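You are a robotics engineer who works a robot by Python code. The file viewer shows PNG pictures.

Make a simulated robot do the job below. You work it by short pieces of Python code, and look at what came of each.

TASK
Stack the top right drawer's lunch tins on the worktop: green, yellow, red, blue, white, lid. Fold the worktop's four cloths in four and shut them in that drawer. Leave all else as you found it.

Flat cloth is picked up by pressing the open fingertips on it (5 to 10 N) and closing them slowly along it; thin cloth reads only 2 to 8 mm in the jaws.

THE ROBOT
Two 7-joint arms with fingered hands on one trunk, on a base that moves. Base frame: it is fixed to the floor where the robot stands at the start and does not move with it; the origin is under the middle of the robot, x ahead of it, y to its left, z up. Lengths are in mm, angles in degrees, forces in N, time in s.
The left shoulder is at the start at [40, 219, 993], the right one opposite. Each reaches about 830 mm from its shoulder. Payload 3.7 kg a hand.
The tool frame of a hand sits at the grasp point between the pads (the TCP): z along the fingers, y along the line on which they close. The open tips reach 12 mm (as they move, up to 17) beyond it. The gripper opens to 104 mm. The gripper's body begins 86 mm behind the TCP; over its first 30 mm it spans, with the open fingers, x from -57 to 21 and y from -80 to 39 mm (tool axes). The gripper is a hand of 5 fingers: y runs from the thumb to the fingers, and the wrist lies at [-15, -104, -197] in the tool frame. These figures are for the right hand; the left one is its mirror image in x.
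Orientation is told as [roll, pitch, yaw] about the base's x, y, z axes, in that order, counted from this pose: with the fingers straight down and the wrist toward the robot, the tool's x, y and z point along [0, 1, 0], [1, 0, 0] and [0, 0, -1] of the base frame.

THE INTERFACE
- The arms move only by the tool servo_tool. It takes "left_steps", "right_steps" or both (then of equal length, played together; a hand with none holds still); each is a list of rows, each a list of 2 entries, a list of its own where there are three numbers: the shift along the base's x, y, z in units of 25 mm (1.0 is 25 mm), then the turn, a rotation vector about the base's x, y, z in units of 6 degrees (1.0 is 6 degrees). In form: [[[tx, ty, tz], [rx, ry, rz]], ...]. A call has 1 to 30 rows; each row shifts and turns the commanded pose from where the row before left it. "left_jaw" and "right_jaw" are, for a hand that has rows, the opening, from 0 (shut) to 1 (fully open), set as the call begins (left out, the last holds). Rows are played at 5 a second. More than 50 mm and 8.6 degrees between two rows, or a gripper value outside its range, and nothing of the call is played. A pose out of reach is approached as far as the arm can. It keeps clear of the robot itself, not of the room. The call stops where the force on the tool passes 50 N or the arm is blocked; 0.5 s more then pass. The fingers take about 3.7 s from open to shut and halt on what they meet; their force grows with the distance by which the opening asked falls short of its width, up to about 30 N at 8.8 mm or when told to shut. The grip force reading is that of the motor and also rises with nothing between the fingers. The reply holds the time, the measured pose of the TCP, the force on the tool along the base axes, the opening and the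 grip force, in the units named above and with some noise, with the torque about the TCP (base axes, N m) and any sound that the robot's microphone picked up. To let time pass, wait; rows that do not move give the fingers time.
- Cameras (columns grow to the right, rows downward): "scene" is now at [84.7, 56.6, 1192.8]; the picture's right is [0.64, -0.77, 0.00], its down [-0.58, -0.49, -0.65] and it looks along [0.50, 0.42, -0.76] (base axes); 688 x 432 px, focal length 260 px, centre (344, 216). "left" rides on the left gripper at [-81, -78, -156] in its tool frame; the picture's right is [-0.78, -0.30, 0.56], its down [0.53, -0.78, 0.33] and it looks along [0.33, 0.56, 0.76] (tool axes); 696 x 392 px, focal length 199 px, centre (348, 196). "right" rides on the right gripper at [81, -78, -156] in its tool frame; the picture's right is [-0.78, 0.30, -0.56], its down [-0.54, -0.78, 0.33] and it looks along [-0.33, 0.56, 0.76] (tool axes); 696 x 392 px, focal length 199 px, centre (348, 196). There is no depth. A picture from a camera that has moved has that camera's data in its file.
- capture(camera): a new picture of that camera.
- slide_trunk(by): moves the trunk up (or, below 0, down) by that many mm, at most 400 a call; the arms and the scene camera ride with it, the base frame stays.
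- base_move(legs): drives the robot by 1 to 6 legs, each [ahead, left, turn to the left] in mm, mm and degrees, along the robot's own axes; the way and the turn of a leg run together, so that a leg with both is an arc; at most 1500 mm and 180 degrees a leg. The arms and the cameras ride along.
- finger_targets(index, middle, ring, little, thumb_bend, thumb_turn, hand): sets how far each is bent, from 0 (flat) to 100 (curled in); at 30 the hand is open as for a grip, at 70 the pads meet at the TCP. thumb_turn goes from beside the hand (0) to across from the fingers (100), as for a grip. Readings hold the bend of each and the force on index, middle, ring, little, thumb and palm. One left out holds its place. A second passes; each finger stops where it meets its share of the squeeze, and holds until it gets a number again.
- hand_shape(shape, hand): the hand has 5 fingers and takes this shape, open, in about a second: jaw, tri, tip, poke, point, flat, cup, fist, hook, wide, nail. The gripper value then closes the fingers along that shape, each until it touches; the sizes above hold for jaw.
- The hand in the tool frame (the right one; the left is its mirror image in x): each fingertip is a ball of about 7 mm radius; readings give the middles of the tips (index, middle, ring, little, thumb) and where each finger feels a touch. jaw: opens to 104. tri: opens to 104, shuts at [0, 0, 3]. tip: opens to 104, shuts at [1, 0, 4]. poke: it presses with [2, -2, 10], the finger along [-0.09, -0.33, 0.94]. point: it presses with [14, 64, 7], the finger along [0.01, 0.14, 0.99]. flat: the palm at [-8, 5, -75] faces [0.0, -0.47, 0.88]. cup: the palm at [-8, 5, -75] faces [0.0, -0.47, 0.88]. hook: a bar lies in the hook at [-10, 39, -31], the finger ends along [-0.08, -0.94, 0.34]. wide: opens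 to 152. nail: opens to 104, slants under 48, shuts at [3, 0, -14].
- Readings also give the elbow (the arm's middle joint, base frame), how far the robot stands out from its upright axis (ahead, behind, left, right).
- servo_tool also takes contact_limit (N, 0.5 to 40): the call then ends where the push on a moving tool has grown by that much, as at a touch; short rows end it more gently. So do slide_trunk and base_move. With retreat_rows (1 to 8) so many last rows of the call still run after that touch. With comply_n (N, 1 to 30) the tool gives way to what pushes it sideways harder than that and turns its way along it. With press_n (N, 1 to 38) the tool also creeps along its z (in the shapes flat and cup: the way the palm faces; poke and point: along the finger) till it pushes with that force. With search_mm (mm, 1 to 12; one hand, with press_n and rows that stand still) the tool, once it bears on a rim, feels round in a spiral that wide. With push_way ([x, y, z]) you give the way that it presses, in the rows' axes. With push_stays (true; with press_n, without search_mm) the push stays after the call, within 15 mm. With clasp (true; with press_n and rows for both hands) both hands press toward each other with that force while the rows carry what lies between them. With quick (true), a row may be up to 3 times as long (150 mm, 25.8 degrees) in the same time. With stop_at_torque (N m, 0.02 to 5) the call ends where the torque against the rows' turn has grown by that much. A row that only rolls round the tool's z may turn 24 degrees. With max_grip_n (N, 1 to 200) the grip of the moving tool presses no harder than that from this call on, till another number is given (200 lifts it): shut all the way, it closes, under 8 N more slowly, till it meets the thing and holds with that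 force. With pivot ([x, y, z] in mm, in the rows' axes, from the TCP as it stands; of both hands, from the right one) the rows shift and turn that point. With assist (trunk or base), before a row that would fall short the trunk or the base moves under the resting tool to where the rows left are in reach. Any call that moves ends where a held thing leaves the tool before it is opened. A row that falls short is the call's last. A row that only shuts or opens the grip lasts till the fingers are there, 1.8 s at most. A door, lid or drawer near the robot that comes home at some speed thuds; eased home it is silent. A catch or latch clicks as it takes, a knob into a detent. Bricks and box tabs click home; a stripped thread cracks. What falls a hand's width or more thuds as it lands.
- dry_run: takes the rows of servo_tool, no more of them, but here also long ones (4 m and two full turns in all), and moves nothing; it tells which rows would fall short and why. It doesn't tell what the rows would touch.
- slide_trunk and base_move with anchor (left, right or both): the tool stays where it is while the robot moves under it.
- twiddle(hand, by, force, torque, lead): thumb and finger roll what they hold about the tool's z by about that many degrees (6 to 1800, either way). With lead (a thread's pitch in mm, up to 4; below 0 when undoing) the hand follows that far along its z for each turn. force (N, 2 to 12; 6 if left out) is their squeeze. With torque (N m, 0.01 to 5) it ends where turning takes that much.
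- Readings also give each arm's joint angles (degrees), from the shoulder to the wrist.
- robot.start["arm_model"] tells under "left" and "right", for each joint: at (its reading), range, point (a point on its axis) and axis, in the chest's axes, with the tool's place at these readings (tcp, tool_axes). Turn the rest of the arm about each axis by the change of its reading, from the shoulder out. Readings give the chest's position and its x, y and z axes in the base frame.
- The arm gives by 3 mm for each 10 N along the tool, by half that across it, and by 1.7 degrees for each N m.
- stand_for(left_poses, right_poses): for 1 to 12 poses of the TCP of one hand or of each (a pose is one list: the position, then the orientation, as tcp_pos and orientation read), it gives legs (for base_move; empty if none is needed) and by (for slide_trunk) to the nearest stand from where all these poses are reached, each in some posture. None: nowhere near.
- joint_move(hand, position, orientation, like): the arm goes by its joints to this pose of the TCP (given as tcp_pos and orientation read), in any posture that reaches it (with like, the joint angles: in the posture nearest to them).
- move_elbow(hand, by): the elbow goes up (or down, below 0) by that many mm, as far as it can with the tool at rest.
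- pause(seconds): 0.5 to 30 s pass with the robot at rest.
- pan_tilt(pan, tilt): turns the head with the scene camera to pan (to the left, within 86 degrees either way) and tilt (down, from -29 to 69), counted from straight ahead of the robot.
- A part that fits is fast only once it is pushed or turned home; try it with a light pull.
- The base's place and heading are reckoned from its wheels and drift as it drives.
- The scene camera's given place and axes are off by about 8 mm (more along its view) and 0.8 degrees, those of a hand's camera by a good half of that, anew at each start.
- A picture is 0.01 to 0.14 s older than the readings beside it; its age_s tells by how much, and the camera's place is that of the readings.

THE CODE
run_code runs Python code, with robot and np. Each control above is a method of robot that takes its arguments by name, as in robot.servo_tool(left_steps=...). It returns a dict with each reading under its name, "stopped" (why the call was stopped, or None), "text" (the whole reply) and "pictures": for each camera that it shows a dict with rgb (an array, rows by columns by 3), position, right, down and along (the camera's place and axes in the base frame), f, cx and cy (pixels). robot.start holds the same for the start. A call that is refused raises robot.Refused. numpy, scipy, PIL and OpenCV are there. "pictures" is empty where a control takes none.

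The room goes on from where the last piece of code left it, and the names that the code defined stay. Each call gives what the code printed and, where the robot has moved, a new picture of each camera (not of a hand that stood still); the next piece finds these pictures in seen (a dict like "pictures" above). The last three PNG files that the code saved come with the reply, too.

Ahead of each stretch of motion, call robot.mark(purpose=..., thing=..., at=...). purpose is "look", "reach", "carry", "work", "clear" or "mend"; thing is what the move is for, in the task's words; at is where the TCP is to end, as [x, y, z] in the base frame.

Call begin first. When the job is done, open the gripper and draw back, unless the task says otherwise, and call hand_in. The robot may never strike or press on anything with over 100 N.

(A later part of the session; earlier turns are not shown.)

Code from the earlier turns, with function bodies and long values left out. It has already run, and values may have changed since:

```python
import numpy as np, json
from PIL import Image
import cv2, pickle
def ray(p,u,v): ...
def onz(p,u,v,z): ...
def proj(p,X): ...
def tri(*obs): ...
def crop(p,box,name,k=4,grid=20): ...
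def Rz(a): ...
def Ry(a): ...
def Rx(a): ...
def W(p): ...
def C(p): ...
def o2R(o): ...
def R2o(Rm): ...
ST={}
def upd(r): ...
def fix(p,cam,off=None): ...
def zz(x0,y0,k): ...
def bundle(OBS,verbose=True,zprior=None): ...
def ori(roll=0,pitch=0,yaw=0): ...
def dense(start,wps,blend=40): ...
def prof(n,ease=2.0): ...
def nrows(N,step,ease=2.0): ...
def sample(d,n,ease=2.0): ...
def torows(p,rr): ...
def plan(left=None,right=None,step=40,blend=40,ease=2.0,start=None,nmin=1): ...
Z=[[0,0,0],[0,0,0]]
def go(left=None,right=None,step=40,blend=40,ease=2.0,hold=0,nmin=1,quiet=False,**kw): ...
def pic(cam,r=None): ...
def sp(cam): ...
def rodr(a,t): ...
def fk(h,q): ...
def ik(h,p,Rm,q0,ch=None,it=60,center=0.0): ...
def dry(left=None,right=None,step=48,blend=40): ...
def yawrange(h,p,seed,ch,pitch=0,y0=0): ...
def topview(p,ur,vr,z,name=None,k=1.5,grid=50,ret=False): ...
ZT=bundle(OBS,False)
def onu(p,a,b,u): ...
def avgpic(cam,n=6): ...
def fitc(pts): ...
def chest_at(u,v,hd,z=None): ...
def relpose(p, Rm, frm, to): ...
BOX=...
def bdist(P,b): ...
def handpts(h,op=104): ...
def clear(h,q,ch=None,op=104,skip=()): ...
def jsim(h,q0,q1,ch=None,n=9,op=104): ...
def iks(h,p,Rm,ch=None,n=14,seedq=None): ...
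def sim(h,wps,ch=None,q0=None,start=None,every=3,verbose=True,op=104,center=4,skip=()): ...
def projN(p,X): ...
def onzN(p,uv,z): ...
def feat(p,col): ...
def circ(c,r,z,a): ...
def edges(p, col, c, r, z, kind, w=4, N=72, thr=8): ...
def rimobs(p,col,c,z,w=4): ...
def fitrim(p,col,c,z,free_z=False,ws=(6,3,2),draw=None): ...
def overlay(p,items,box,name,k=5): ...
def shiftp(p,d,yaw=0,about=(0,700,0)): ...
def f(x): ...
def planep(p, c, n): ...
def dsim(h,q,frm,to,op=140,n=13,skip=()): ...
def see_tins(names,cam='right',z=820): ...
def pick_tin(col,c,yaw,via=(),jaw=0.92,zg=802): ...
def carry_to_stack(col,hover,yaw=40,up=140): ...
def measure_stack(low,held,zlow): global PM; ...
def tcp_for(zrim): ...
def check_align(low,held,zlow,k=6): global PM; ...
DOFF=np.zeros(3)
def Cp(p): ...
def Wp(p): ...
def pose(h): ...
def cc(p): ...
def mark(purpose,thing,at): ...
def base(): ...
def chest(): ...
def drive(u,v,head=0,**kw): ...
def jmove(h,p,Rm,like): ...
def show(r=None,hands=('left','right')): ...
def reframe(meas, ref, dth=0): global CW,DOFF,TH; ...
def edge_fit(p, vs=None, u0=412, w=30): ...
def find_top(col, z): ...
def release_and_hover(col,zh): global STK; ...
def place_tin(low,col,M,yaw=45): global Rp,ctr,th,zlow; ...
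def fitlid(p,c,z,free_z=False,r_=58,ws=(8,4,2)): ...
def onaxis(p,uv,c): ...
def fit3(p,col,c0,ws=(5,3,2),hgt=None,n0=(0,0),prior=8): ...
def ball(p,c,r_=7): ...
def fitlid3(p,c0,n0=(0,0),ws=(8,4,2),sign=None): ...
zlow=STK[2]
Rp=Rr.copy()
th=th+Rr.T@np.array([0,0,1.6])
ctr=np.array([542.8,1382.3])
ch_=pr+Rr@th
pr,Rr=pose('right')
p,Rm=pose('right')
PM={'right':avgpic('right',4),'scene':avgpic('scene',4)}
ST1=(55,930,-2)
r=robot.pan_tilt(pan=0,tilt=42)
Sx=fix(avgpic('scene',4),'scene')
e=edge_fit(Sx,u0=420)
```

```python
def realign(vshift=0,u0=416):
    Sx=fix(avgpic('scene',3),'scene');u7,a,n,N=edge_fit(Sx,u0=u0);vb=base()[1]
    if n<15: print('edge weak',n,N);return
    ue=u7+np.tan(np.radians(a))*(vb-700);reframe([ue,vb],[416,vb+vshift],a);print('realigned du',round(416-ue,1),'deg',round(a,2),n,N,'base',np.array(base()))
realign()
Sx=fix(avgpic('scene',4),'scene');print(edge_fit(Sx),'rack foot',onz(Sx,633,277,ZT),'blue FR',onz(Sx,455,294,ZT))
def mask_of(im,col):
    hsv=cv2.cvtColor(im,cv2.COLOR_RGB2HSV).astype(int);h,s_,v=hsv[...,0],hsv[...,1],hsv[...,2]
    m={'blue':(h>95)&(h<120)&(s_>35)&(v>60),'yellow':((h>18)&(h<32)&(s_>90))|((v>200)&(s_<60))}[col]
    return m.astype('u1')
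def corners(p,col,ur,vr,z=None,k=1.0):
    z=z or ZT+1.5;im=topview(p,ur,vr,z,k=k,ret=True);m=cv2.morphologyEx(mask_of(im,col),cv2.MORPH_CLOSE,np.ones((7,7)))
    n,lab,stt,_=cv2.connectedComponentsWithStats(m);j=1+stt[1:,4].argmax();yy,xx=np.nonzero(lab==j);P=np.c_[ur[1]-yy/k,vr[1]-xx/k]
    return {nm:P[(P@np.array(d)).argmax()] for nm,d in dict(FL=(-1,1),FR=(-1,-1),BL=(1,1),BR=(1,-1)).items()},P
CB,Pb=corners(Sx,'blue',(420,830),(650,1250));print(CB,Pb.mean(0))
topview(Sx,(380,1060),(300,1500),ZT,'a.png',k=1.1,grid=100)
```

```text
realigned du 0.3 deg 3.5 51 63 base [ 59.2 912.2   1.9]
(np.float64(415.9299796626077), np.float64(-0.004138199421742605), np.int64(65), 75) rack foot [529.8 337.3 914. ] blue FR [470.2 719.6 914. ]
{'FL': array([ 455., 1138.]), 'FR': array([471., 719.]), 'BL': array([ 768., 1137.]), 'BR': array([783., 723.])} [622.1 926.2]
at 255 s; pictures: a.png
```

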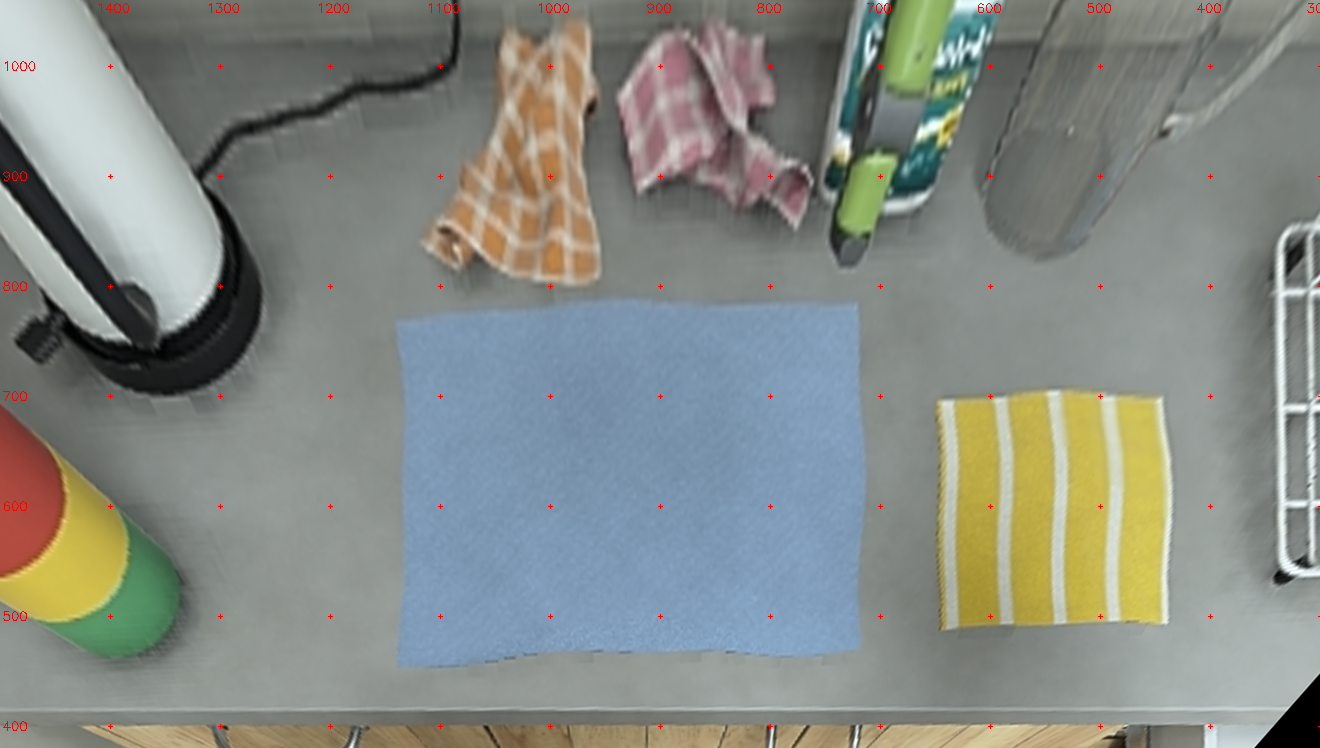

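```python
DOFF[1]+=10
BOX['stack']=([460,1342,914],[580,1462,1166]);BOX['counter']=([413,-90,882],[1030,1565,914]);BOX['rack']=([515,-45,914],[835,372,1043]);BOX['rail']=([-1000,1480,1100],[-50,1562,1300]);BOX['hnd']=([408,650,300],[455,1500,840])
q0=np.array(ST['left_joint angles'])
for tp,tR in(([560,1126,1020],ori(0,0,0)),([450,1126,1020],ori(0,-20,0))):
  for sd in([70,25,60,90,-40,85,-55],[50,25,30,90,-20,95,-30]):
    q1,ep,er,pts=ik('left',tp,tR,sd);print(tp,q1.round(),round(ep),pts[3].round(),min(clear('left',q0+t*(q1-q0)) for t in np.linspace(0,1,25)))
print(pose('left'))
for wp in([([230,1290,760],ori(0,-45,0)),([300,1280,980],ori(0,-60,0)),([480,1170,1040],ori(0,-25,0)),([612,1126,1000],ori(0,0,0))],
          [([230,1250,760],ori(0,-50,-10)),([310,1200,990],ori(0,-65,-20)),([500,1140,1040],ori(0,-35,-10)),([612,1126,1000],ori(0,0,0))]):
    print(sim('left',wp,every=3));dry(left=wp,step=42)
```

```text
[560, 1126, 1020] [  69.   45.  -54.  113. -128.   93. -128.] 0 [ 304. 1363. 1099.] (-67, 'counter', 'fore')
[560, 1126, 1020] [  92.   51.  -84.  113. -118.   78. -118.] 0 [ 294. 1384. 1183.] (-74, 'counter', 'fore')
[450, 1126, 1020] [  51.   54.  -42.  142. -142.   96. -119.] 25 [ 245. 1394. 1060.] (-42, 'hnd', 'cam')
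[450, 1126, 1020] [  70.   61.  -64.  142. -138.   87. -109.] 25 [ 240. 1416. 1124.] (-50, 'hnd', 'cam')
(array([ 104.8, 1248.1,  509.8]), array([[-0. ,  1. ,  0.2],
       [ 1. ,  0. ,  0. ],
       [ 0. ,  0.2, -1. ]]))
0 [ 105. 1248.  510.] q [-49.  18.  -1.  72.   8.  24.  10.] err 0 0 elb [-130. 1228.  961.] (221, 'rail', 'upper')
3 [ 144. 1261.  588.] q [-57.  19.   3.  87.  10.  28.  10.] err 0 0 elb [-155. 1239.  995.] (198, 'rail', 'upper')
6 [ 183. 1274.  665.] q [-63.  21.   9.  97.  11.  32.  12.] err 0 0 elb [-169. 1246. 1021.] (165, 'hnd', 'tip')
9 [ 221. 1287.  743.] q [-64.  13.  21. 107.  -7.  36.  29.] err 0 0 elb [-181. 1211. 1021.] (133, 'hnd', 'tip')
12 [ 251. 1287.  825.] q [-64.   6.  30. 119. -21.  35.  47.] err 0 0 elb [-187. 1172. 1019.] (111, 'hnd', 'tip')
15 [ 277. 1283.  909.] q [-63.   2.  38. 132. -29.  32.  61.] err 0 0 elb [-187. 1154. 1017.] (99, 'counter', 'tip')
18 [ 313. 1271.  980.] q [-64.  10.  40. 142. -26.  20.  65.] err 5 2 elb [-185. 1198. 1023.] (114, 'stack', 'tip')
21 [ 383. 1230. 1008.] q [-34.  14.  41. 142.  77. -39. -33.] err 37 11 elb [ -70. 1225.  911.] (46, 'stack', 'fing')
24 [ 455. 1186. 1031.] q [ 13.  44.   5. 142.  38. -83.  29.] err 31 7 elb [ 150. 1366.  958.] (82, 'counter', 'tip')
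27 [ 532. 1153. 1024.] q [ 42.  45. -28. 131.  34. -94.  44.] err 0 0 elb [ 249. 1365. 1013.] (85, 'counter', 'tip')
30 [ 612. 1126. 1000.] q [ 58.  33. -40. 101.  40. -95.  38.] err 0 0 elb [ 324. 1311. 1044.] (59, 'stack', 'fore')
(78, (40, 'counter', 'tip', 22), array([ 58.5,  32.9, -39.8, 101.1,  39.8, -95.5,  38. ]))
21 rows: left hand would fall short: row 13, 14, 15, 16, 17, 18, 19, 20, 21 (row 13: joint 1, 4 at its end (1 is at the shoulder); short by 20.0 mm and 2.0 degrees; another posture of the arm reaches the last pose; with assist the robot looks for a place from which the rows are in reach)
0 [ 105. 1248.  510.] q [-49.  18.  -1.  72.   8.  24.  10.] err 0 0 elb [-130. 1228.  961.] (221, 'rail', 'upper')
3 [ 144. 1249.  588.] q [-57.  21.   1.  85.   9.  31.  11.] err 0 0 elb [-152. 1245.  994.] (193, 'rail', 'upper')
6 [ 183. 1249.  666.] q [-62.  23.   5.  95.   9.  39.  12.] err 0 0 elb [-162. 1260. 1019.] (165, 'hnd', 'tip')
9 [ 222. 1249.  745.] q [-63.  19.  14. 103.  -4.  45.  24.] err 0 0 elb [-172. 1240. 1023.] (134, 'hnd', 'tip')
12 [ 253. 1236.  825.] q [-64.  12.  24. 116. -20.  45.  42.] err 0 0 elb [-182. 1203. 1020.] (112, 'hnd', 'tip')
15 [ 281. 1218.  906.] q [-63.   8.  31. 129. -28.  43.  57.] err 0 0 elb [-183. 1188. 1016.] (97, 'counter', 'tip')
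18 [ 314. 1200.  981.] q [-61.  12.  35. 141. -32.  34.  70.] err 0 0 elb [-173. 1210. 1009.] (115, 'counter', 'tip')
21 [ 388. 1175. 1011.] q [-27.   3.  38. 142. -91.  50. 128.] err 22 7 elb [ -41. 1168.  884.] (46, 'counter', 'tip')
24 [ 469. 1150. 1032.] q [   6.   11.   19.  142. -138.   76.  170.] err 24 5 elb [ 137. 1208.  866.] (64, 'counter', 'tip')
27 [ 530. 1136. 1029.] q [  24.   -0.   10.  135. -162.   98.  170.] err 5 3 elb [ 238. 1149.  892.] (78, 'counter', 'tip')
30 [ 579. 1130. 1012.] q [  36.    2.    8.  116. -162.  105.  170.] err 14 11 elb [ 291. 1163.  928.] (54, 'counter', 'fore')
32 [ 612. 1126. 1000.] q [  44.    4.    5.  100. -162.  107.  170.] err 19 15 elb [ 324. 1174.  961.] (36, 'counter', 'upper')
(65, (35, 'counter', 'tip', 22), array([  44.3,    4. ,    4.7,   99.6, -162. ,  106.5,  170. ]))
23 rows: left hand would fall short: row 14, 15, 16, 17, 18, 19, 20, 21, 22, 23 (row 14: joint 4 at its end (1 is at the shoulder); short by 21.0 mm and 2.0 degrees; another posture of the arm reaches the last pose; with assist the robot looks for a place from which the rows are in reach)
at 258 s; pictures: scene
```

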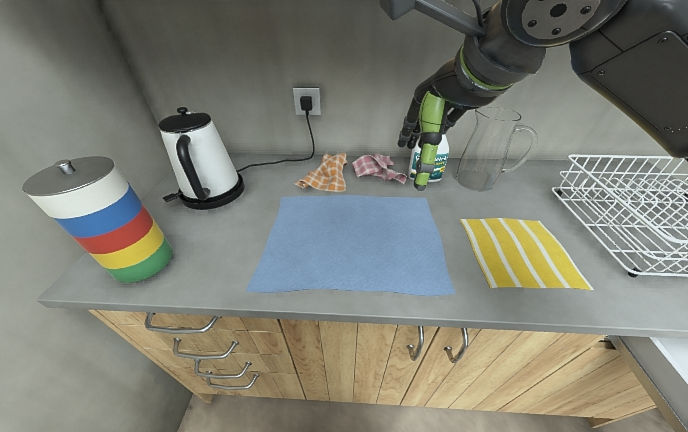

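```python
tp=np.array([605,1126,1010.]);tR=ori(0,0,0)
q1,ep,er,pts=ik('left',tp,tR,[70,35,-60,100,45,-90,50]);print(q1.round(),pts[3].round(),clear('left',q1))
for wp in([([250,1240,760],ori(0,-55,0)),([330,1200,985],ori(0,-85,-5))],
          [([250,1240,760],ori(0,-55,0)),([330,1190,960],ori(0,-85,-10)),([470,1140,1020],ori(0,-80,-15))],
          [([250,1240,760],ori(0,-55,0)),([330,1190,960],ori(0,-85,-10)),([540,1140,1040],ori(0,-70,-10))]):
    w,cl_,qa=sim('left',wp,verbose=False);print(w,cl_,qa.round(),'joint:',min(clear('left',qa+t*(q1-qa)) for t in np.linspace(0,1,25)));dry(left=wp,step=42)
    w2=wp+[(tp,tR)];print('   all servo',sim('left',w2,verbose=False));dry(left=w2,step=42)
```

```text
[ 70.  41. -56. 103.  50. -88.  47.] [ 321. 1345. 1098.] (45, 'stack', 'fore')
0 (79, 'counter', 'tip', 18) [-55.  13.  14. 131.   8.  45.  12.] joint: (-19, 'counter', 'tip')
13 rows: every row is in reach
   all servo (43, (5, 'counter', 'tip', 24), array([  48.6,   15. ,  -16.5,  102.7,   19.9, -108.6,   18.9]))
24 rows: left hand would fall short: row 16, 17, 18, 19, 20, 21, 22, 23, 24 (row 16: joint 4 at its end (1 is at the shoulder); short by 21.0 mm and 6.0 degrees; another posture of the arm reaches the last pose; with assist the robot looks for a place from which the rows are in reach)
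0 (17, 'counter', 'tip', 21) [-24.  22.   2. 130.   8.  13.  16.] joint: (25, 'counter', 'tip')
17 rows: every row is in reach
   all servo (0, (19, 'counter', 'tip', 20), array([  51.9,   23.1,  -25.2,  102.7,   29.1, -104.8,   27.7]))
27 rows: every row is in reach
0 (15, 'counter', 'tip', 20) [ -7.  20.  -1. 131.   8. -14.  14.] joint: (45, 'stack', 'fore')
18 rows: every row is in reach
   all servo (0, (15, 'counter', 'tip', 20), array([  50.5,   20.2,  -21.9,  102.7,   25.9, -106.3,   24.7]))
27 rows: every row is in reach
at 262 s; pictures: scene
```

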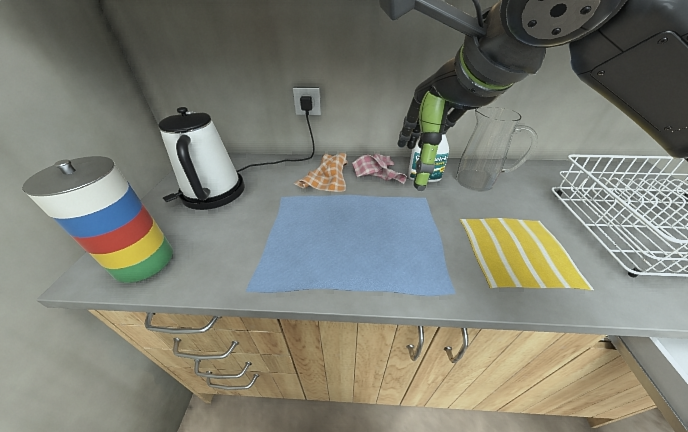

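```python
R_=ori(0,-1.5,0)
wl=[([250,1240,770],ori(0,-58,0)),([335,1190,1000],ori(0,-88,-10)),([500,1140,1055],ori(0,-72,-12)),([608,1126,1000],R_)]
wr=[([622,754,1000],R_)]
print(sim('left',wl,verbose=False,op=60),sim('right',wr,verbose=False,op=60));t=dry(left=wl,right=wr,step=42)['text']
if 'every row' in t:
    mark('reach','blue cloth',[608,1126,1000])
    r=go(left=wl,right=wr,step=42,left_jaw=0.48,right_jaw=0.48)
    print(ST['left_fingertips'],ST['right_fingertips'])
```

```text
(0, (55, 'counter', 'upper', 38), array([  49.1,   21.9,  -23.5,  103.5,   26.2, -103. ,   26.1])) (0, (75, 'counter', 'tip', 9), array([ 89.4,  46. , -85.1, 103.6,  56.9, -75.4,  62.8]))
27 rows: every row is in reach
left p [ 607.5 1125.  1000.2] o [ 0.2 -1.6 -0.2] F [-0.1  0.7 -0.4] open 49.1 gf 0.0 ff [0.0, 0.0, 0.1, 0.0, 0.0, 0.0] q [  46.   14.  -16.  104.   18. -107.   18.] elb [ 324. 1223.  973.]
right p [622.7 752.9 999. ] o [ 0.2 -1.2  0.2] F [-0.  -0.2 -0.1] open 50.0 gf 0.0 ff [0.0, 0.0, 0.1, 0.0, 0.1, 0.0] q [ 82.  46. -75. 104.  54. -80.  59.] elb [ 347.  500. 1145.]
base [ 59.2 922.2   1.9] chest z 1170.7 t 271.2
[[-6.0, 32.4, 3.7], [11.3, 31.4, 3.4], [27.2, 33.0, 0.3], [42.6, 35.3, -11.9], [-0.1, -33.2, 3.2]] [[6.1, 31.8, 4.6], [-10.8, 32.3, 3.9], [-27.0, 32.5, -0.1], [-42.6, 34.0, -12.6], [0.2, -33.0, 2.7]]
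at 271 s; pictures: scene, right, left
```

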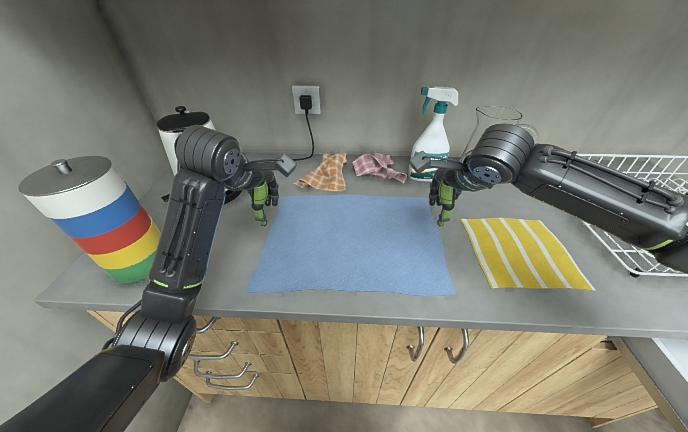

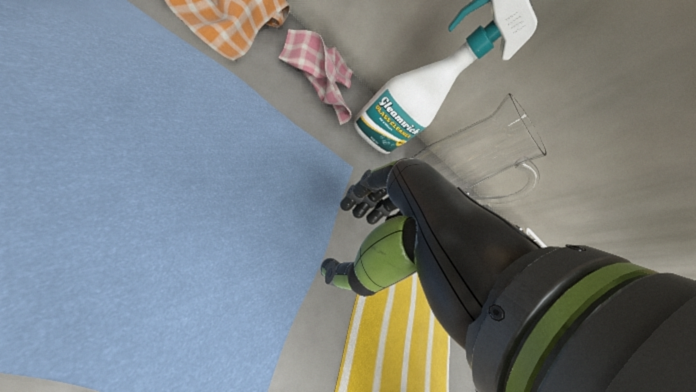

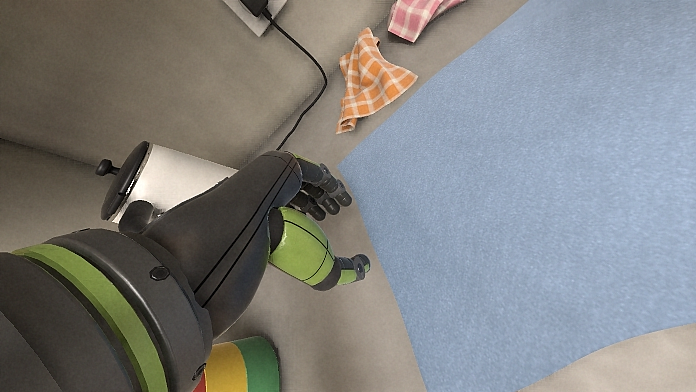

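```python
r=robot.move_elbow(hand='left',by=90);show(r,['left'])
PQ={c:avgpic(c,3) for c in('scene','left','right')}
ims=[]
for c in PQ:
    ims.append(topview(fix(PQ[c],c),(420,830),(680,1200),ZT+1.5,k=1.0))
    print(c,corners(fix(PQ[c],c),'blue',(420,830),(680,1200))[0])
Image.fromarray(np.hstack(ims)).save('a.png')
```

```text
left p [ 607.8 1125.5  999.7] o [ 0.2 -1.6 -0.2] F [-0.3  0.4  0. ] open 49.1 gf 0.1 ff [0.0, 0.1, 0.1, 0.1, 0.0, 0.0] q [ 61.  37. -46. 104.  43. -92.  43.] elb [ 319. 1331. 1059.]
base [ 59.2 922.2   1.9] chest z 1171.3 t 272.5
scene {'FL': array([ 456., 1149.]), 'FR': array([471., 729.]), 'BL': array([ 767., 1147.]), 'BR': array([782., 733.])}
left {'FL': array([ 469., 1144.]), 'FR': array([474., 965.]), 'BL': array([ 769., 1146.]), 'BR': array([791., 818.])}
right {'FL': array([486., 910.]), 'FR': array([488., 732.]), 'BL': array([ 776., 1076.]), 'BR': array([782., 737.])}
at 272 s; pictures: scene, a.png
```

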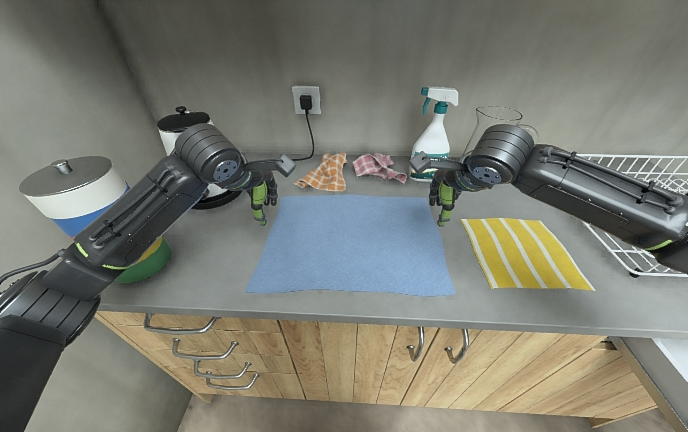

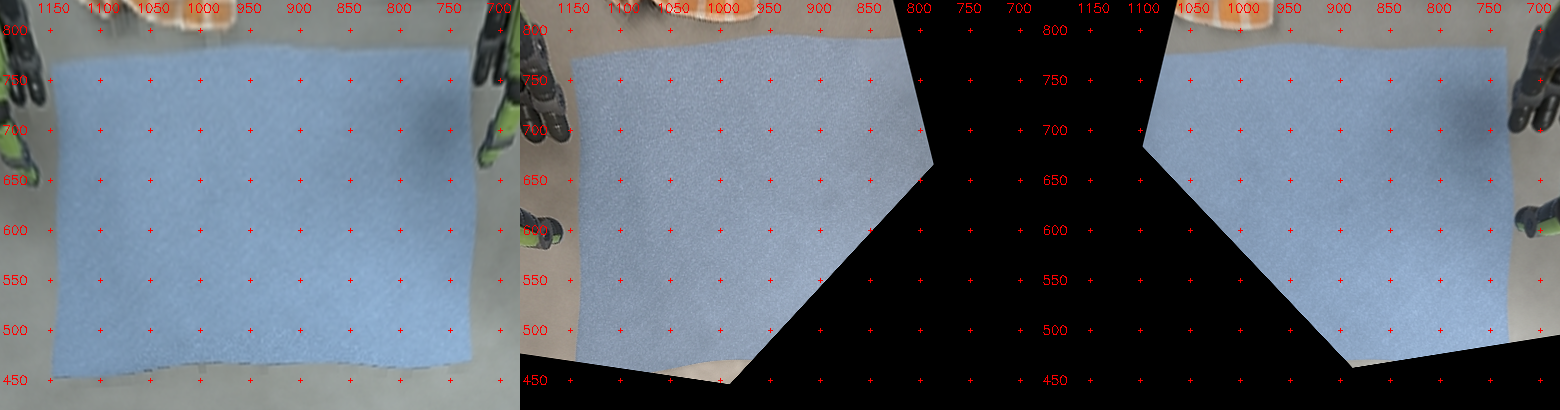

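```python
mark('reach','blue cloth',[626,752,926])
r=go(left=[([615.5,1116,932],R_)],right=[([626,752,932],R_)],step=18,quiet=True)
r=robot.servo_tool(left_steps=[Z]*5,right_steps=[Z]*5,press_n=7);show(r)
mark('work','blue cloth',[626,752,926])
r=robot.servo_tool(left_steps=[Z]*11,right_steps=[Z]*11,press_n=7,left_jaw=0,right_jaw=0,max_grip_n=200);show(r)
print(ST['left_fingertips'],ST['right_fingertips'])
```

```text
left p [ 615.9 1115.7  924. ] o [-0.1 -1.7  0.3] F [-0.  -0.1  6.7] open 49.4 gf 0.1 ff [0.1, 0.0, 0.0, 0.0, 0.0, 0.0] q [ 53.  36. -49. 101.  35. -83.  44.] elb [ 305. 1323. 1023.]
right p [626.2 751.9 922.3] o [-0.2 -1.7  0.1] F [-0.   0.2  6.6] open 50.0 gf 0.0 ff [0.1, 0.1, 0.0, 0.0, 0.0, 0.0] q [ 73.  45. -78. 102.  45. -73.  62.] elb [ 341.  501. 1109.]
base [ 59.2 922.2   1.9] chest z 1171.5 t 275.2
left p [ 616.6 1114.7  924. ] o [-0.2 -1.6  0.2] F [-1.6  0.9  8.3] open 0.0 gf 30.1 ff [0.0, 0.1, 0.0, 0.0, 0.0, 0.0] q [ 53.  36. -49. 101.  35. -83.  44.] elb [ 305. 1322. 1023.]
right p [626.7 751.4 921.3] o [-0.2 -1.9  0.1] F [ 0.9 -0.5  4.6] open 0.0 gf 29.7 ff [0.0, 0.0, 0.0, 0.0, 0.1, 0.0] q [ 73.  45. -78. 102.  45. -72.  62.] elb [ 341.  501. 1108.]
base [ 59.1 922.3   1.9] chest z 1171.4 t 280.0
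[[-5.9, 3.0, 3.5], [12.0, -0.7, 3.5], [26.9, -0.1, 1.1], [42.1, 2.2, -11.4], [0.1, -10.1, 2.5]] [[7.1, 2.8, 3.4], [-12.1, -2.2, 2.2], [-27.1, 0.2, 0.9], [-42.9, 0.9, -11.2], [-1.2, 0.0, 2.0]]
at 280 s; pictures: scene, right, left
```

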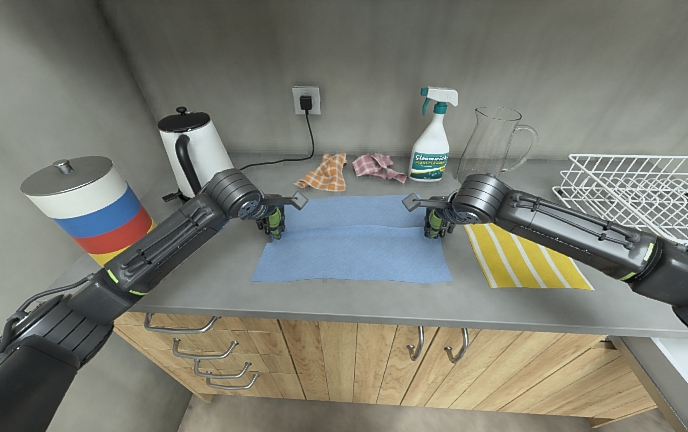

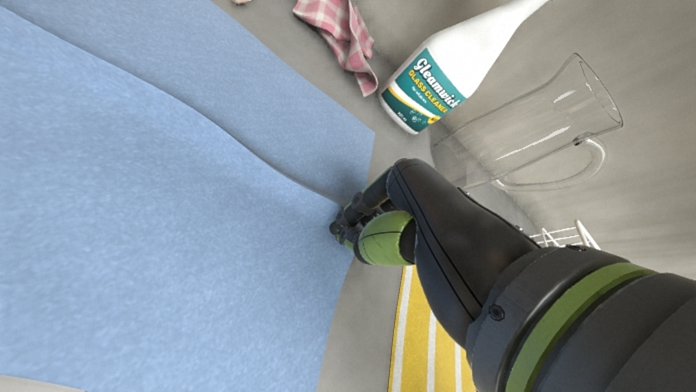

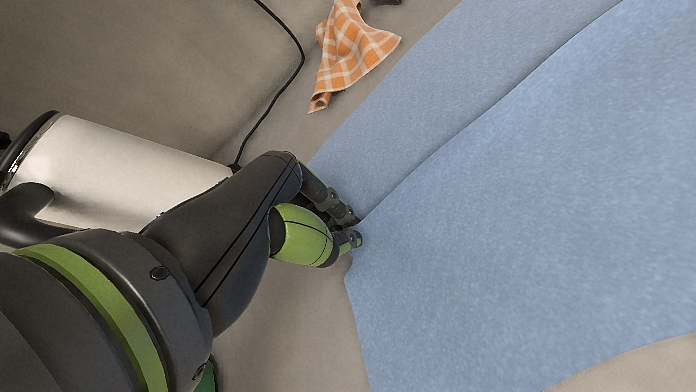

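```python
PR={c:avgpic(c,3) for c in('scene','left','right')}
crop(PR['right'],(270,160,410,290),'a.png',6,0);crop(PR['left'],(290,160,430,290),'b.png',6,0)
topview(fix(PR['scene'],'scene'),(420,830),(680,1200),ZT+1.5,'c.png',k=2.0)
print(corners(fix(PR['scene'],'scene'),'blue',(420,830),(680,1200))[0],r.get('right_touch'),r.get('left_touch'),ST['right_bend'],ST['left_bend'])
```

```text
{'FL': array([ 480., 1145.]), 'FR': array([502., 726.]), 'BL': array([ 724., 1200.]), 'BR': array([740., 717.])} None None [70.0, 72.0, 72.0, 72.0, 70.0, 100.0] [70.0, 72.0, 72.0, 72.0, 69.0, 100.0]
at 286 s; pictures: a.png, b.png, c.png
```

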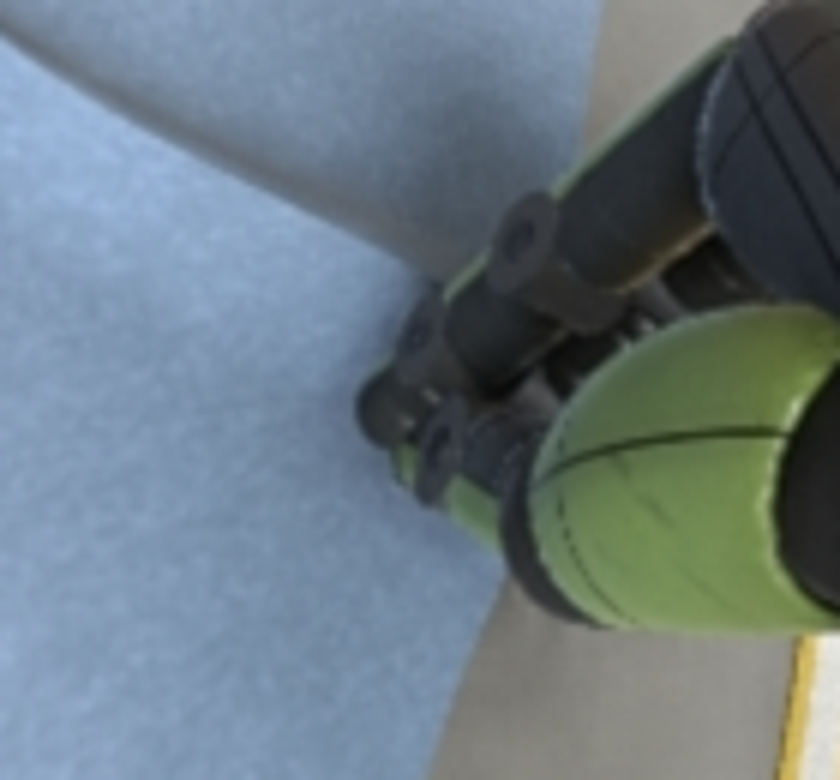

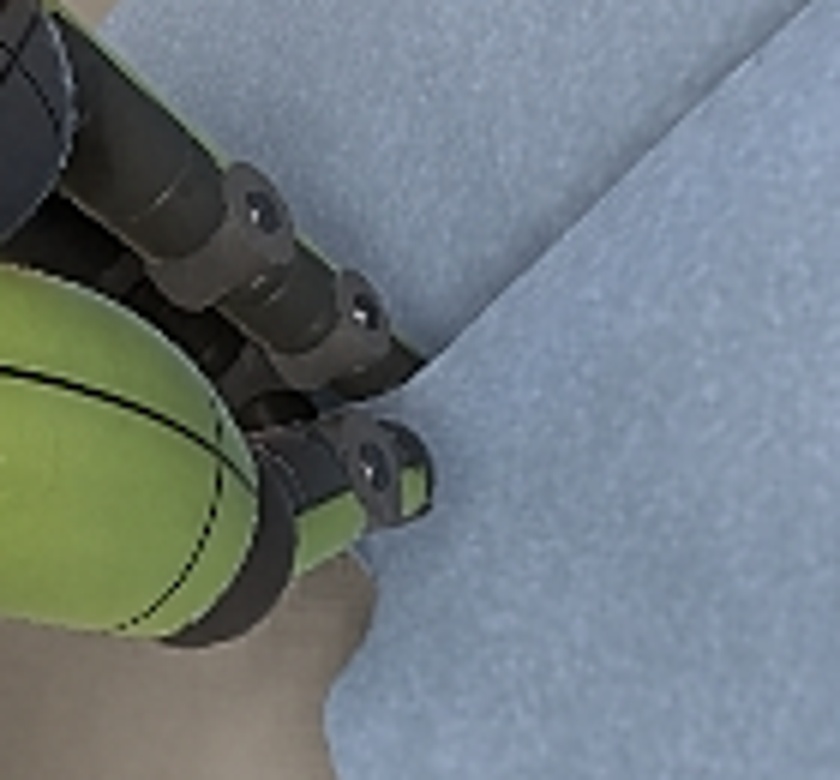

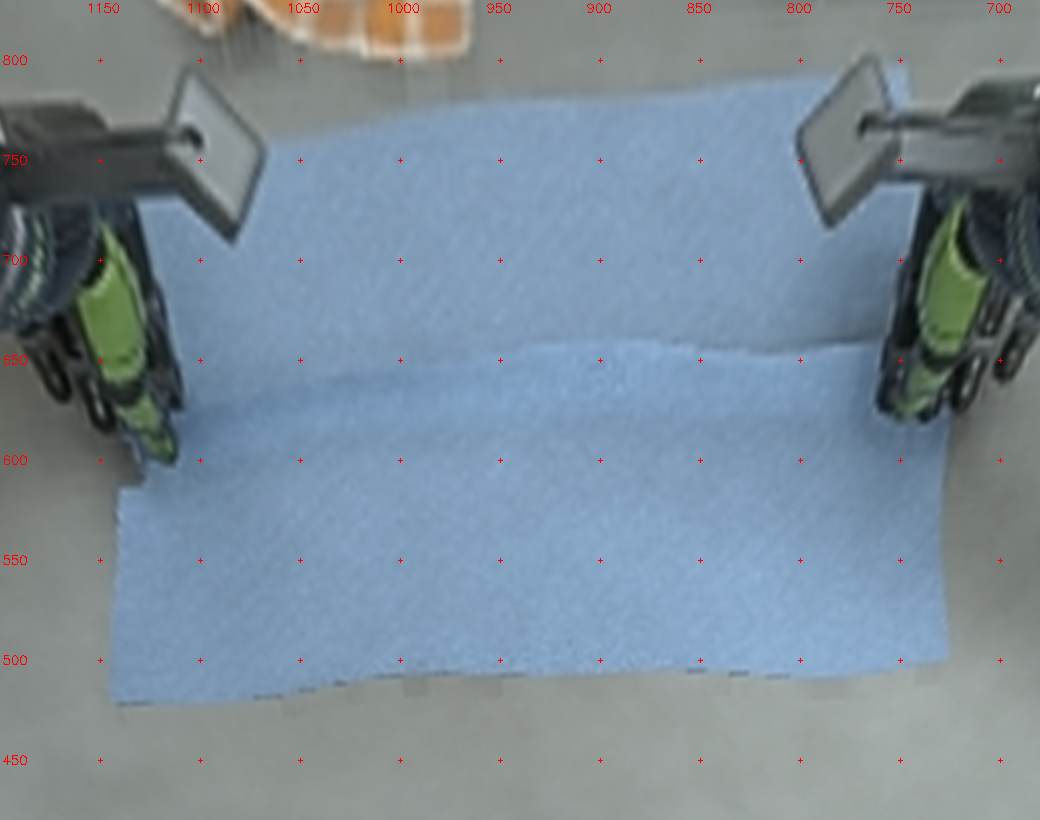

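```python
print('torque',C(ST['right_ft_torque']).round(3).tolist(),C(ST['left_ft_torque']).round(3).tolist())
mark('mend','blue cloth',[648,760,925])
p,Rm=pose('right');R0_=ori(0,0,0)
r=go(right=[(p+[0,0,32],R0_),([648,760,955],R0_)],step=7,blend=8,right_jaw=0.48)
PS=avgpic('right',2);crop(PS,(230,130,430,320),'a.png',4,0)
topview(sp('scene') if False else pic('scene'),(420,830),(680,1200),ZT+1.5,'c.png',k=1.5)
print('torque',C(ST['right_ft_torque']).round(3).tolist())
```

```text
torque [0.019, -0.005, -0.01] [-0.099, 0.097, -0.05]
right p [647.9 760.1 951.2] o [ 0.1  0.  -0.1] F [0.  0.  0.1] open 48.4 gf 0.0 ff [0.1, 0.1, 0.0, 0.1, 0.1, 0.0] q [ 77.  41. -76.  96.  50. -75.  57.] elb [ 358.  518. 1120.]
base [ 59.2 922.2   1.9] chest z 1171.4 t 288.9
torque [-0.005, 0.022, 0.0]
at 289 s; pictures: scene, right, a.png, c.png
```

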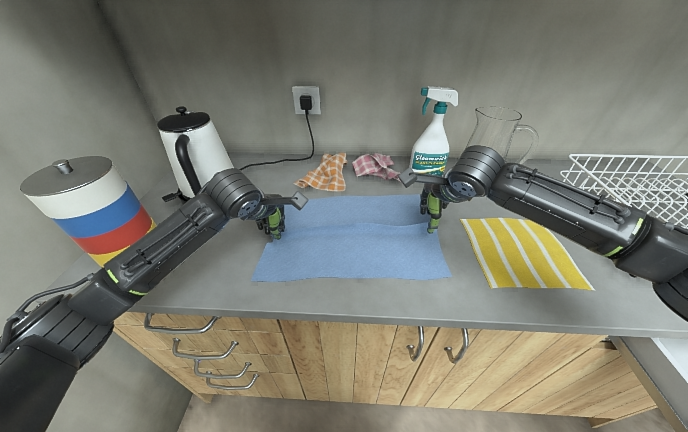

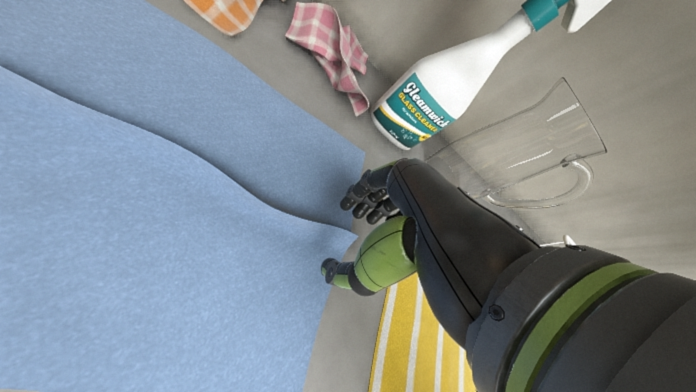

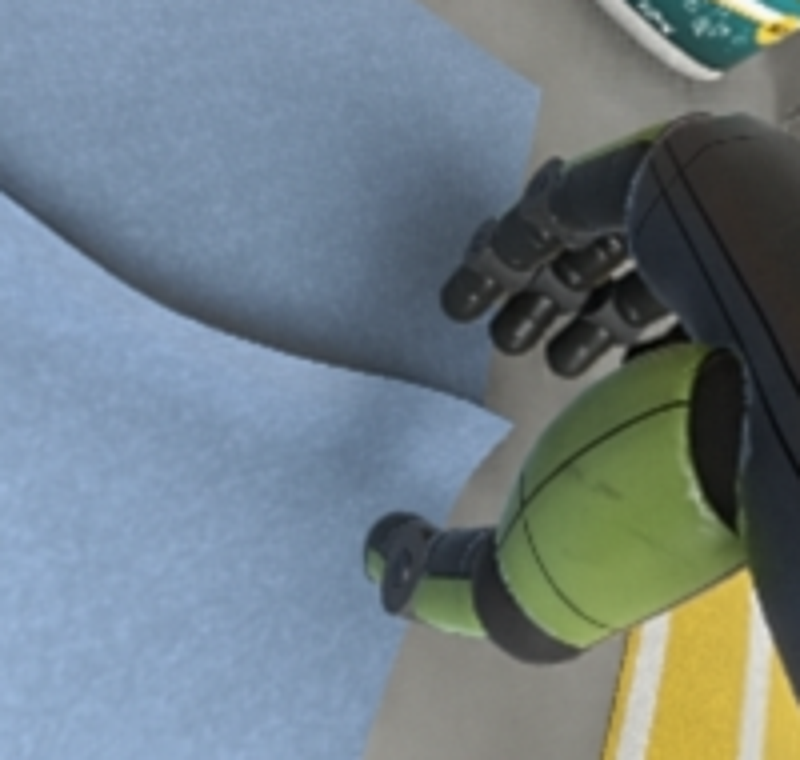

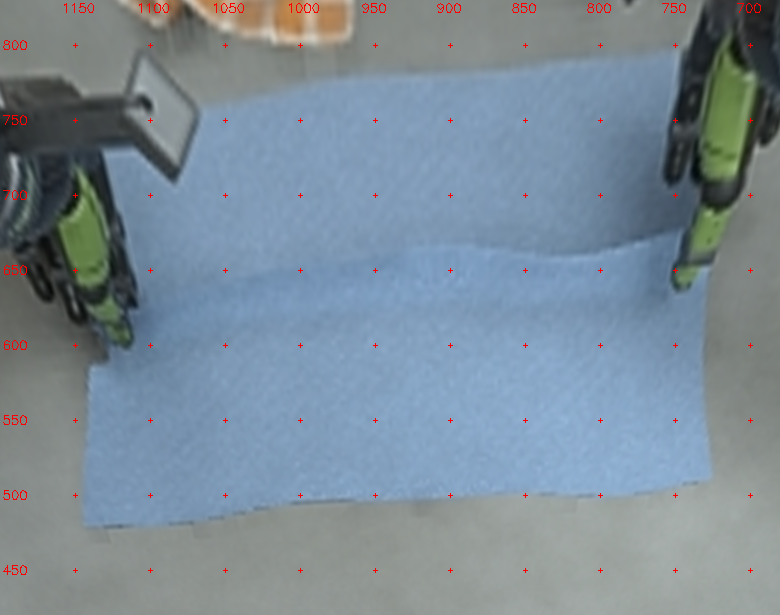

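```python
def load_offset(h):
    # where along the closing line the push is centred (mm; + toward the fingers)
    p,Rm=pose(h);F=Rm.T@C(ST[h+'_force']);T=Rm.T@C(ST[h+'_ft_torque']);return round(1000*T[0]/F[2],1),round(-1000*T[1]/F[2],1)
r=go(right=[([653,768,931],R0_)],step=10,quiet=True)
r=robot.servo_tool(right_steps=[Z]*5,press_n=7);show(r,['right']);print('load at y,x',load_offset('right'))
r=robot.servo_tool(right_steps=[Z]*11,press_n=7,right_jaw=0);show(r,['right']);print(ST['right_fingertips'])
PS=avgpic('right',2);crop(PS,(270,160,410,290),'a.png',6,0)
topview(pic('scene'),(420,830),(680,1200),ZT+1.5,'c.png',k=1.5)
```

```text
right p [653.1 768.7 921.6] o [ 0.1 -0.3 -0.1] F [-0.1 -0.3  7.9] open 48.7 gf 0.1 ff [0.1, 0.0, 0.0, 0.1, 0.0, 0.0] q [ 74.  40. -77.  94.  47. -72.  59.] elb [ 361.  527. 1105.]
base [ 59.2 922.2   1.9] chest z 1171.5 t 291.4
load at y,x (np.float64(-13.5), np.float64(-1.9))
right p [652.3 769.9 922.2] o [ 0.1 -0.2 -0. ] F [-1.1  1.   6.4] open 0.0 gf 29.7 ff [0.1, 0.0, 0.0, 0.0, 0.1, 0.0] q [ 74.  39. -77.  94.  47. -73.  58.] elb [ 361.  528. 1105.]
base [ 59.2 922.2   1.9] chest z 1171.4 t 296.2
[[6.4, -0.5, 2.5], [-10.1, -1.3, 4.2], [-27.5, -0.7, 1.3], [-43.0, 0.8, -12.2], [-1.1, -12.5, 0.7]]
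at 296 s; pictures: scene, right, a.png, c.png
```

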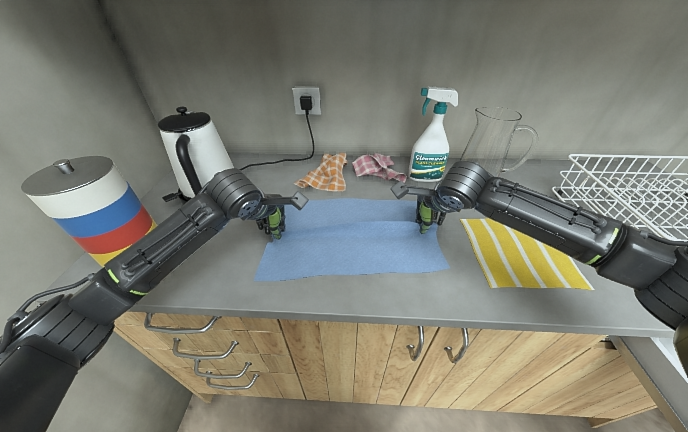

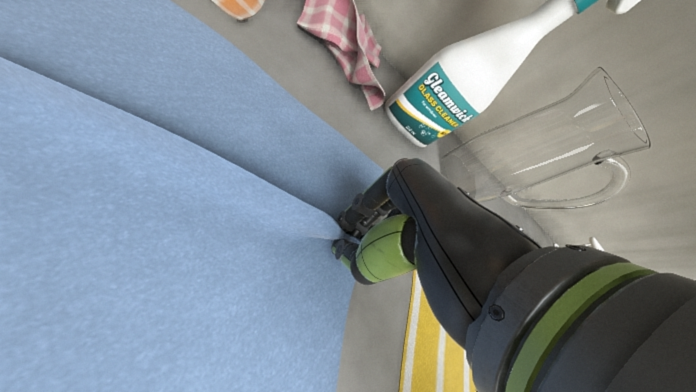

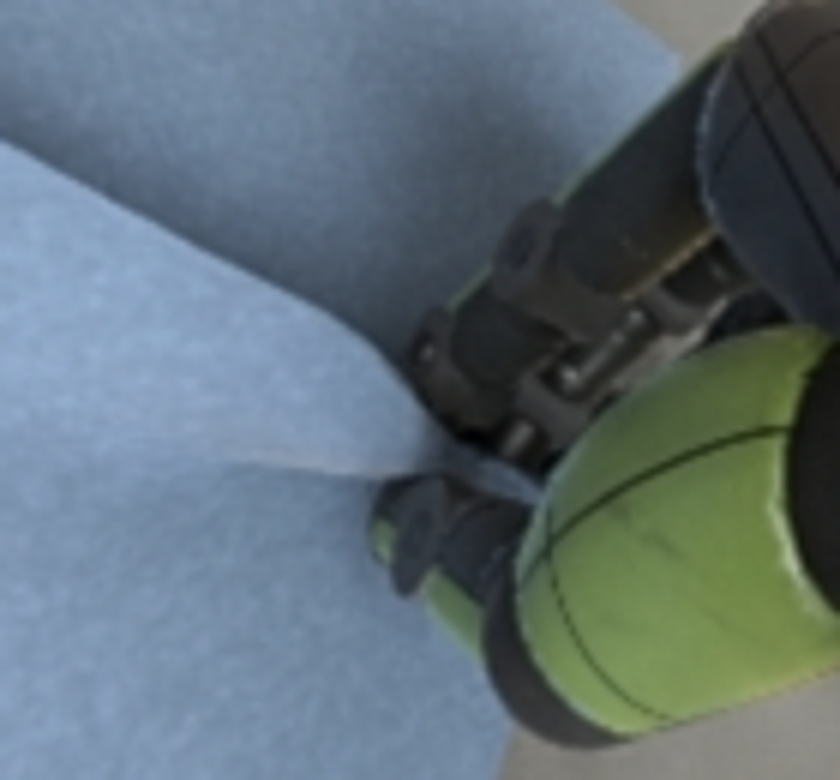

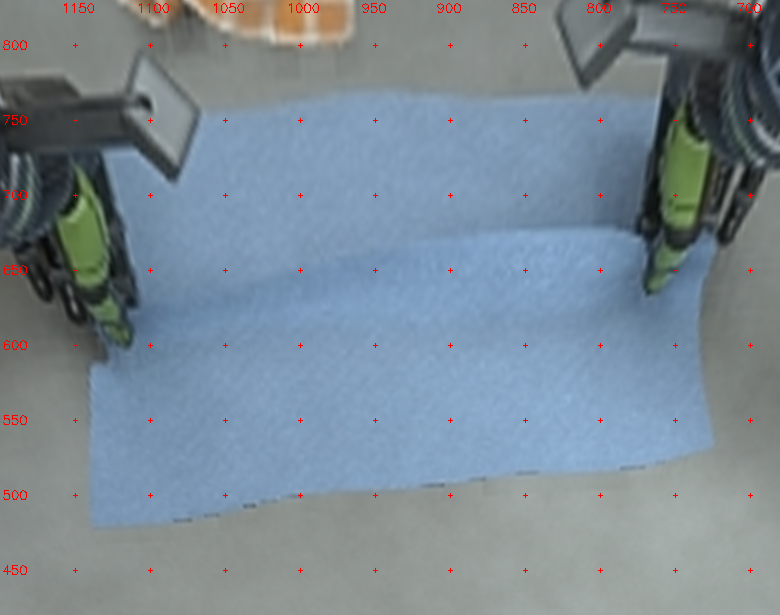

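```python
mark('work','blue cloth, first fold',[715,769,1105])
wl=[([625,1115,1010],R0_),([715,1116,1105],R0_)];wr=[([645,769,1010],R0_),([718,769,1105],R0_)]
print(sim('left',wl,verbose=False,op=0),sim('right',wr,verbose=False,op=0));t=dry(left=wl,right=wr,step=18)['text']
if 'every row' in t: r=go(left=wl,right=wr,step=18,ease=3)
```

```text
(0, (41, 'stack', 'fore', 5), array([ 86.1,  22.6, -53.3,  65. ,  50.3, -87.7,  28.9])) (0, (55, 'counter', 'tip', 2), array([ 95. ,  28. , -72.5,  68.8,  62.3, -82.1,  40.2]))
13 rows: every row is in reach
left p [ 714.7 1116.8 1100. ] o [-0.   0.3 -0.1] F [-0.1 -1.2 -0.1] open 0.0 gf 29.9 ff [0.1, 0.0, 0.0, 0.0, 0.1, 0.1] q [ 82.  20. -45.  66.  44. -92.  26.] elb [ 388. 1249. 1144.]
right p [ 719.2  768.4 1100.8] o [-0.1  0.5 -0.1] F [-0.2  0.8 -0.4] open 0.0 gf 30.4 ff [0.0, 0.1, 0.0, 0.0, 0.0, 0.1] q [ 94.  28. -70.  69.  61. -84.  40.] elb [ 398.  583. 1195.]
base [ 59.2 922.2   1.9] chest z 1168.6 t 299.8
at 300 s; pictures: scene, right, left
```

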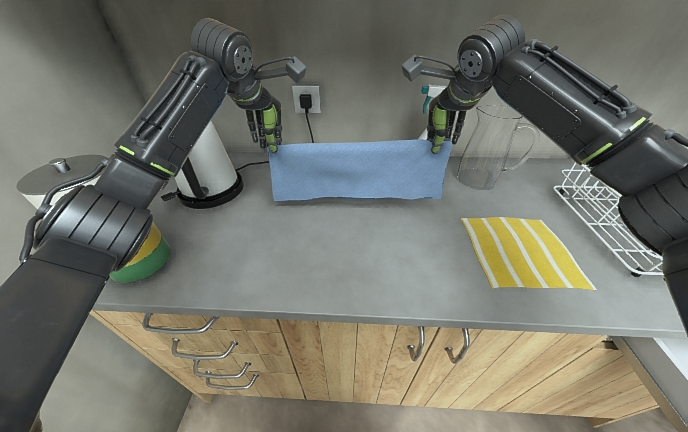

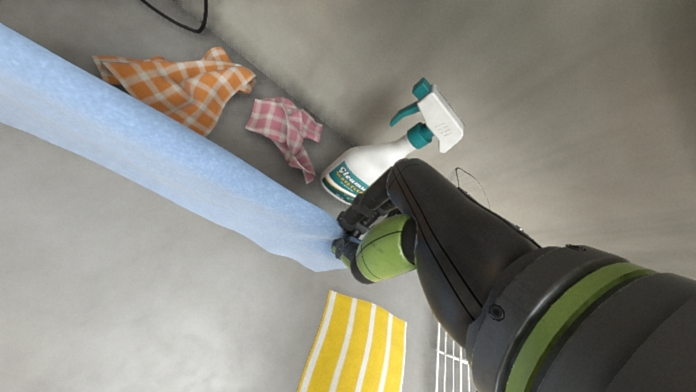

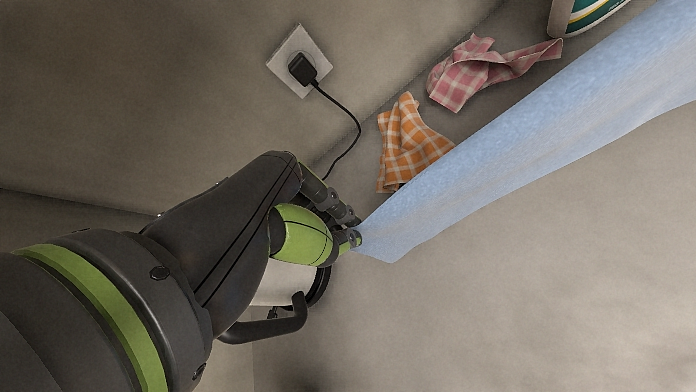

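```python
Sx=fix(avgpic('scene',3),'scene')
print([onu(Sx,a,b,708) for a,b in((273,201),(355,197),(441,199),(355,143))])
crop(Sx,(250,110,470,220),'a.png',6,10)
Re=ori(0,-32,0)
wl=[([712,1116,1072],R0_),([540,1116,934],Re)];wr=[([716,769,1072],R0_),([544,769,934],Re)]
print(sim('left',wl,verbose=False,op=0),sim('right',wr,verbose=False,op=0));t=dry(left=wl,right=wr,step=14,blend=12)['text']
```

```text
[array([ 708. , 1151.3,  943.5]), array([708. , 934.9, 964.4]), array([708. , 718.9, 965.6]), array([ 708. ,  938.1, 1112.1])]
(0, (7, 'counter', 'tip', 9), array([ 33.6,  52.4, -55. , 132.9,  -5.7, -71.1,  70.4])) (0, (7, 'counter', 'tip', 9), array([ 60.1,  53.5, -86.3, 134.2,  -6.3, -82.5,  89.5]))
18 rows: every row is in reach
at 306 s; pictures: scene, a.png
```

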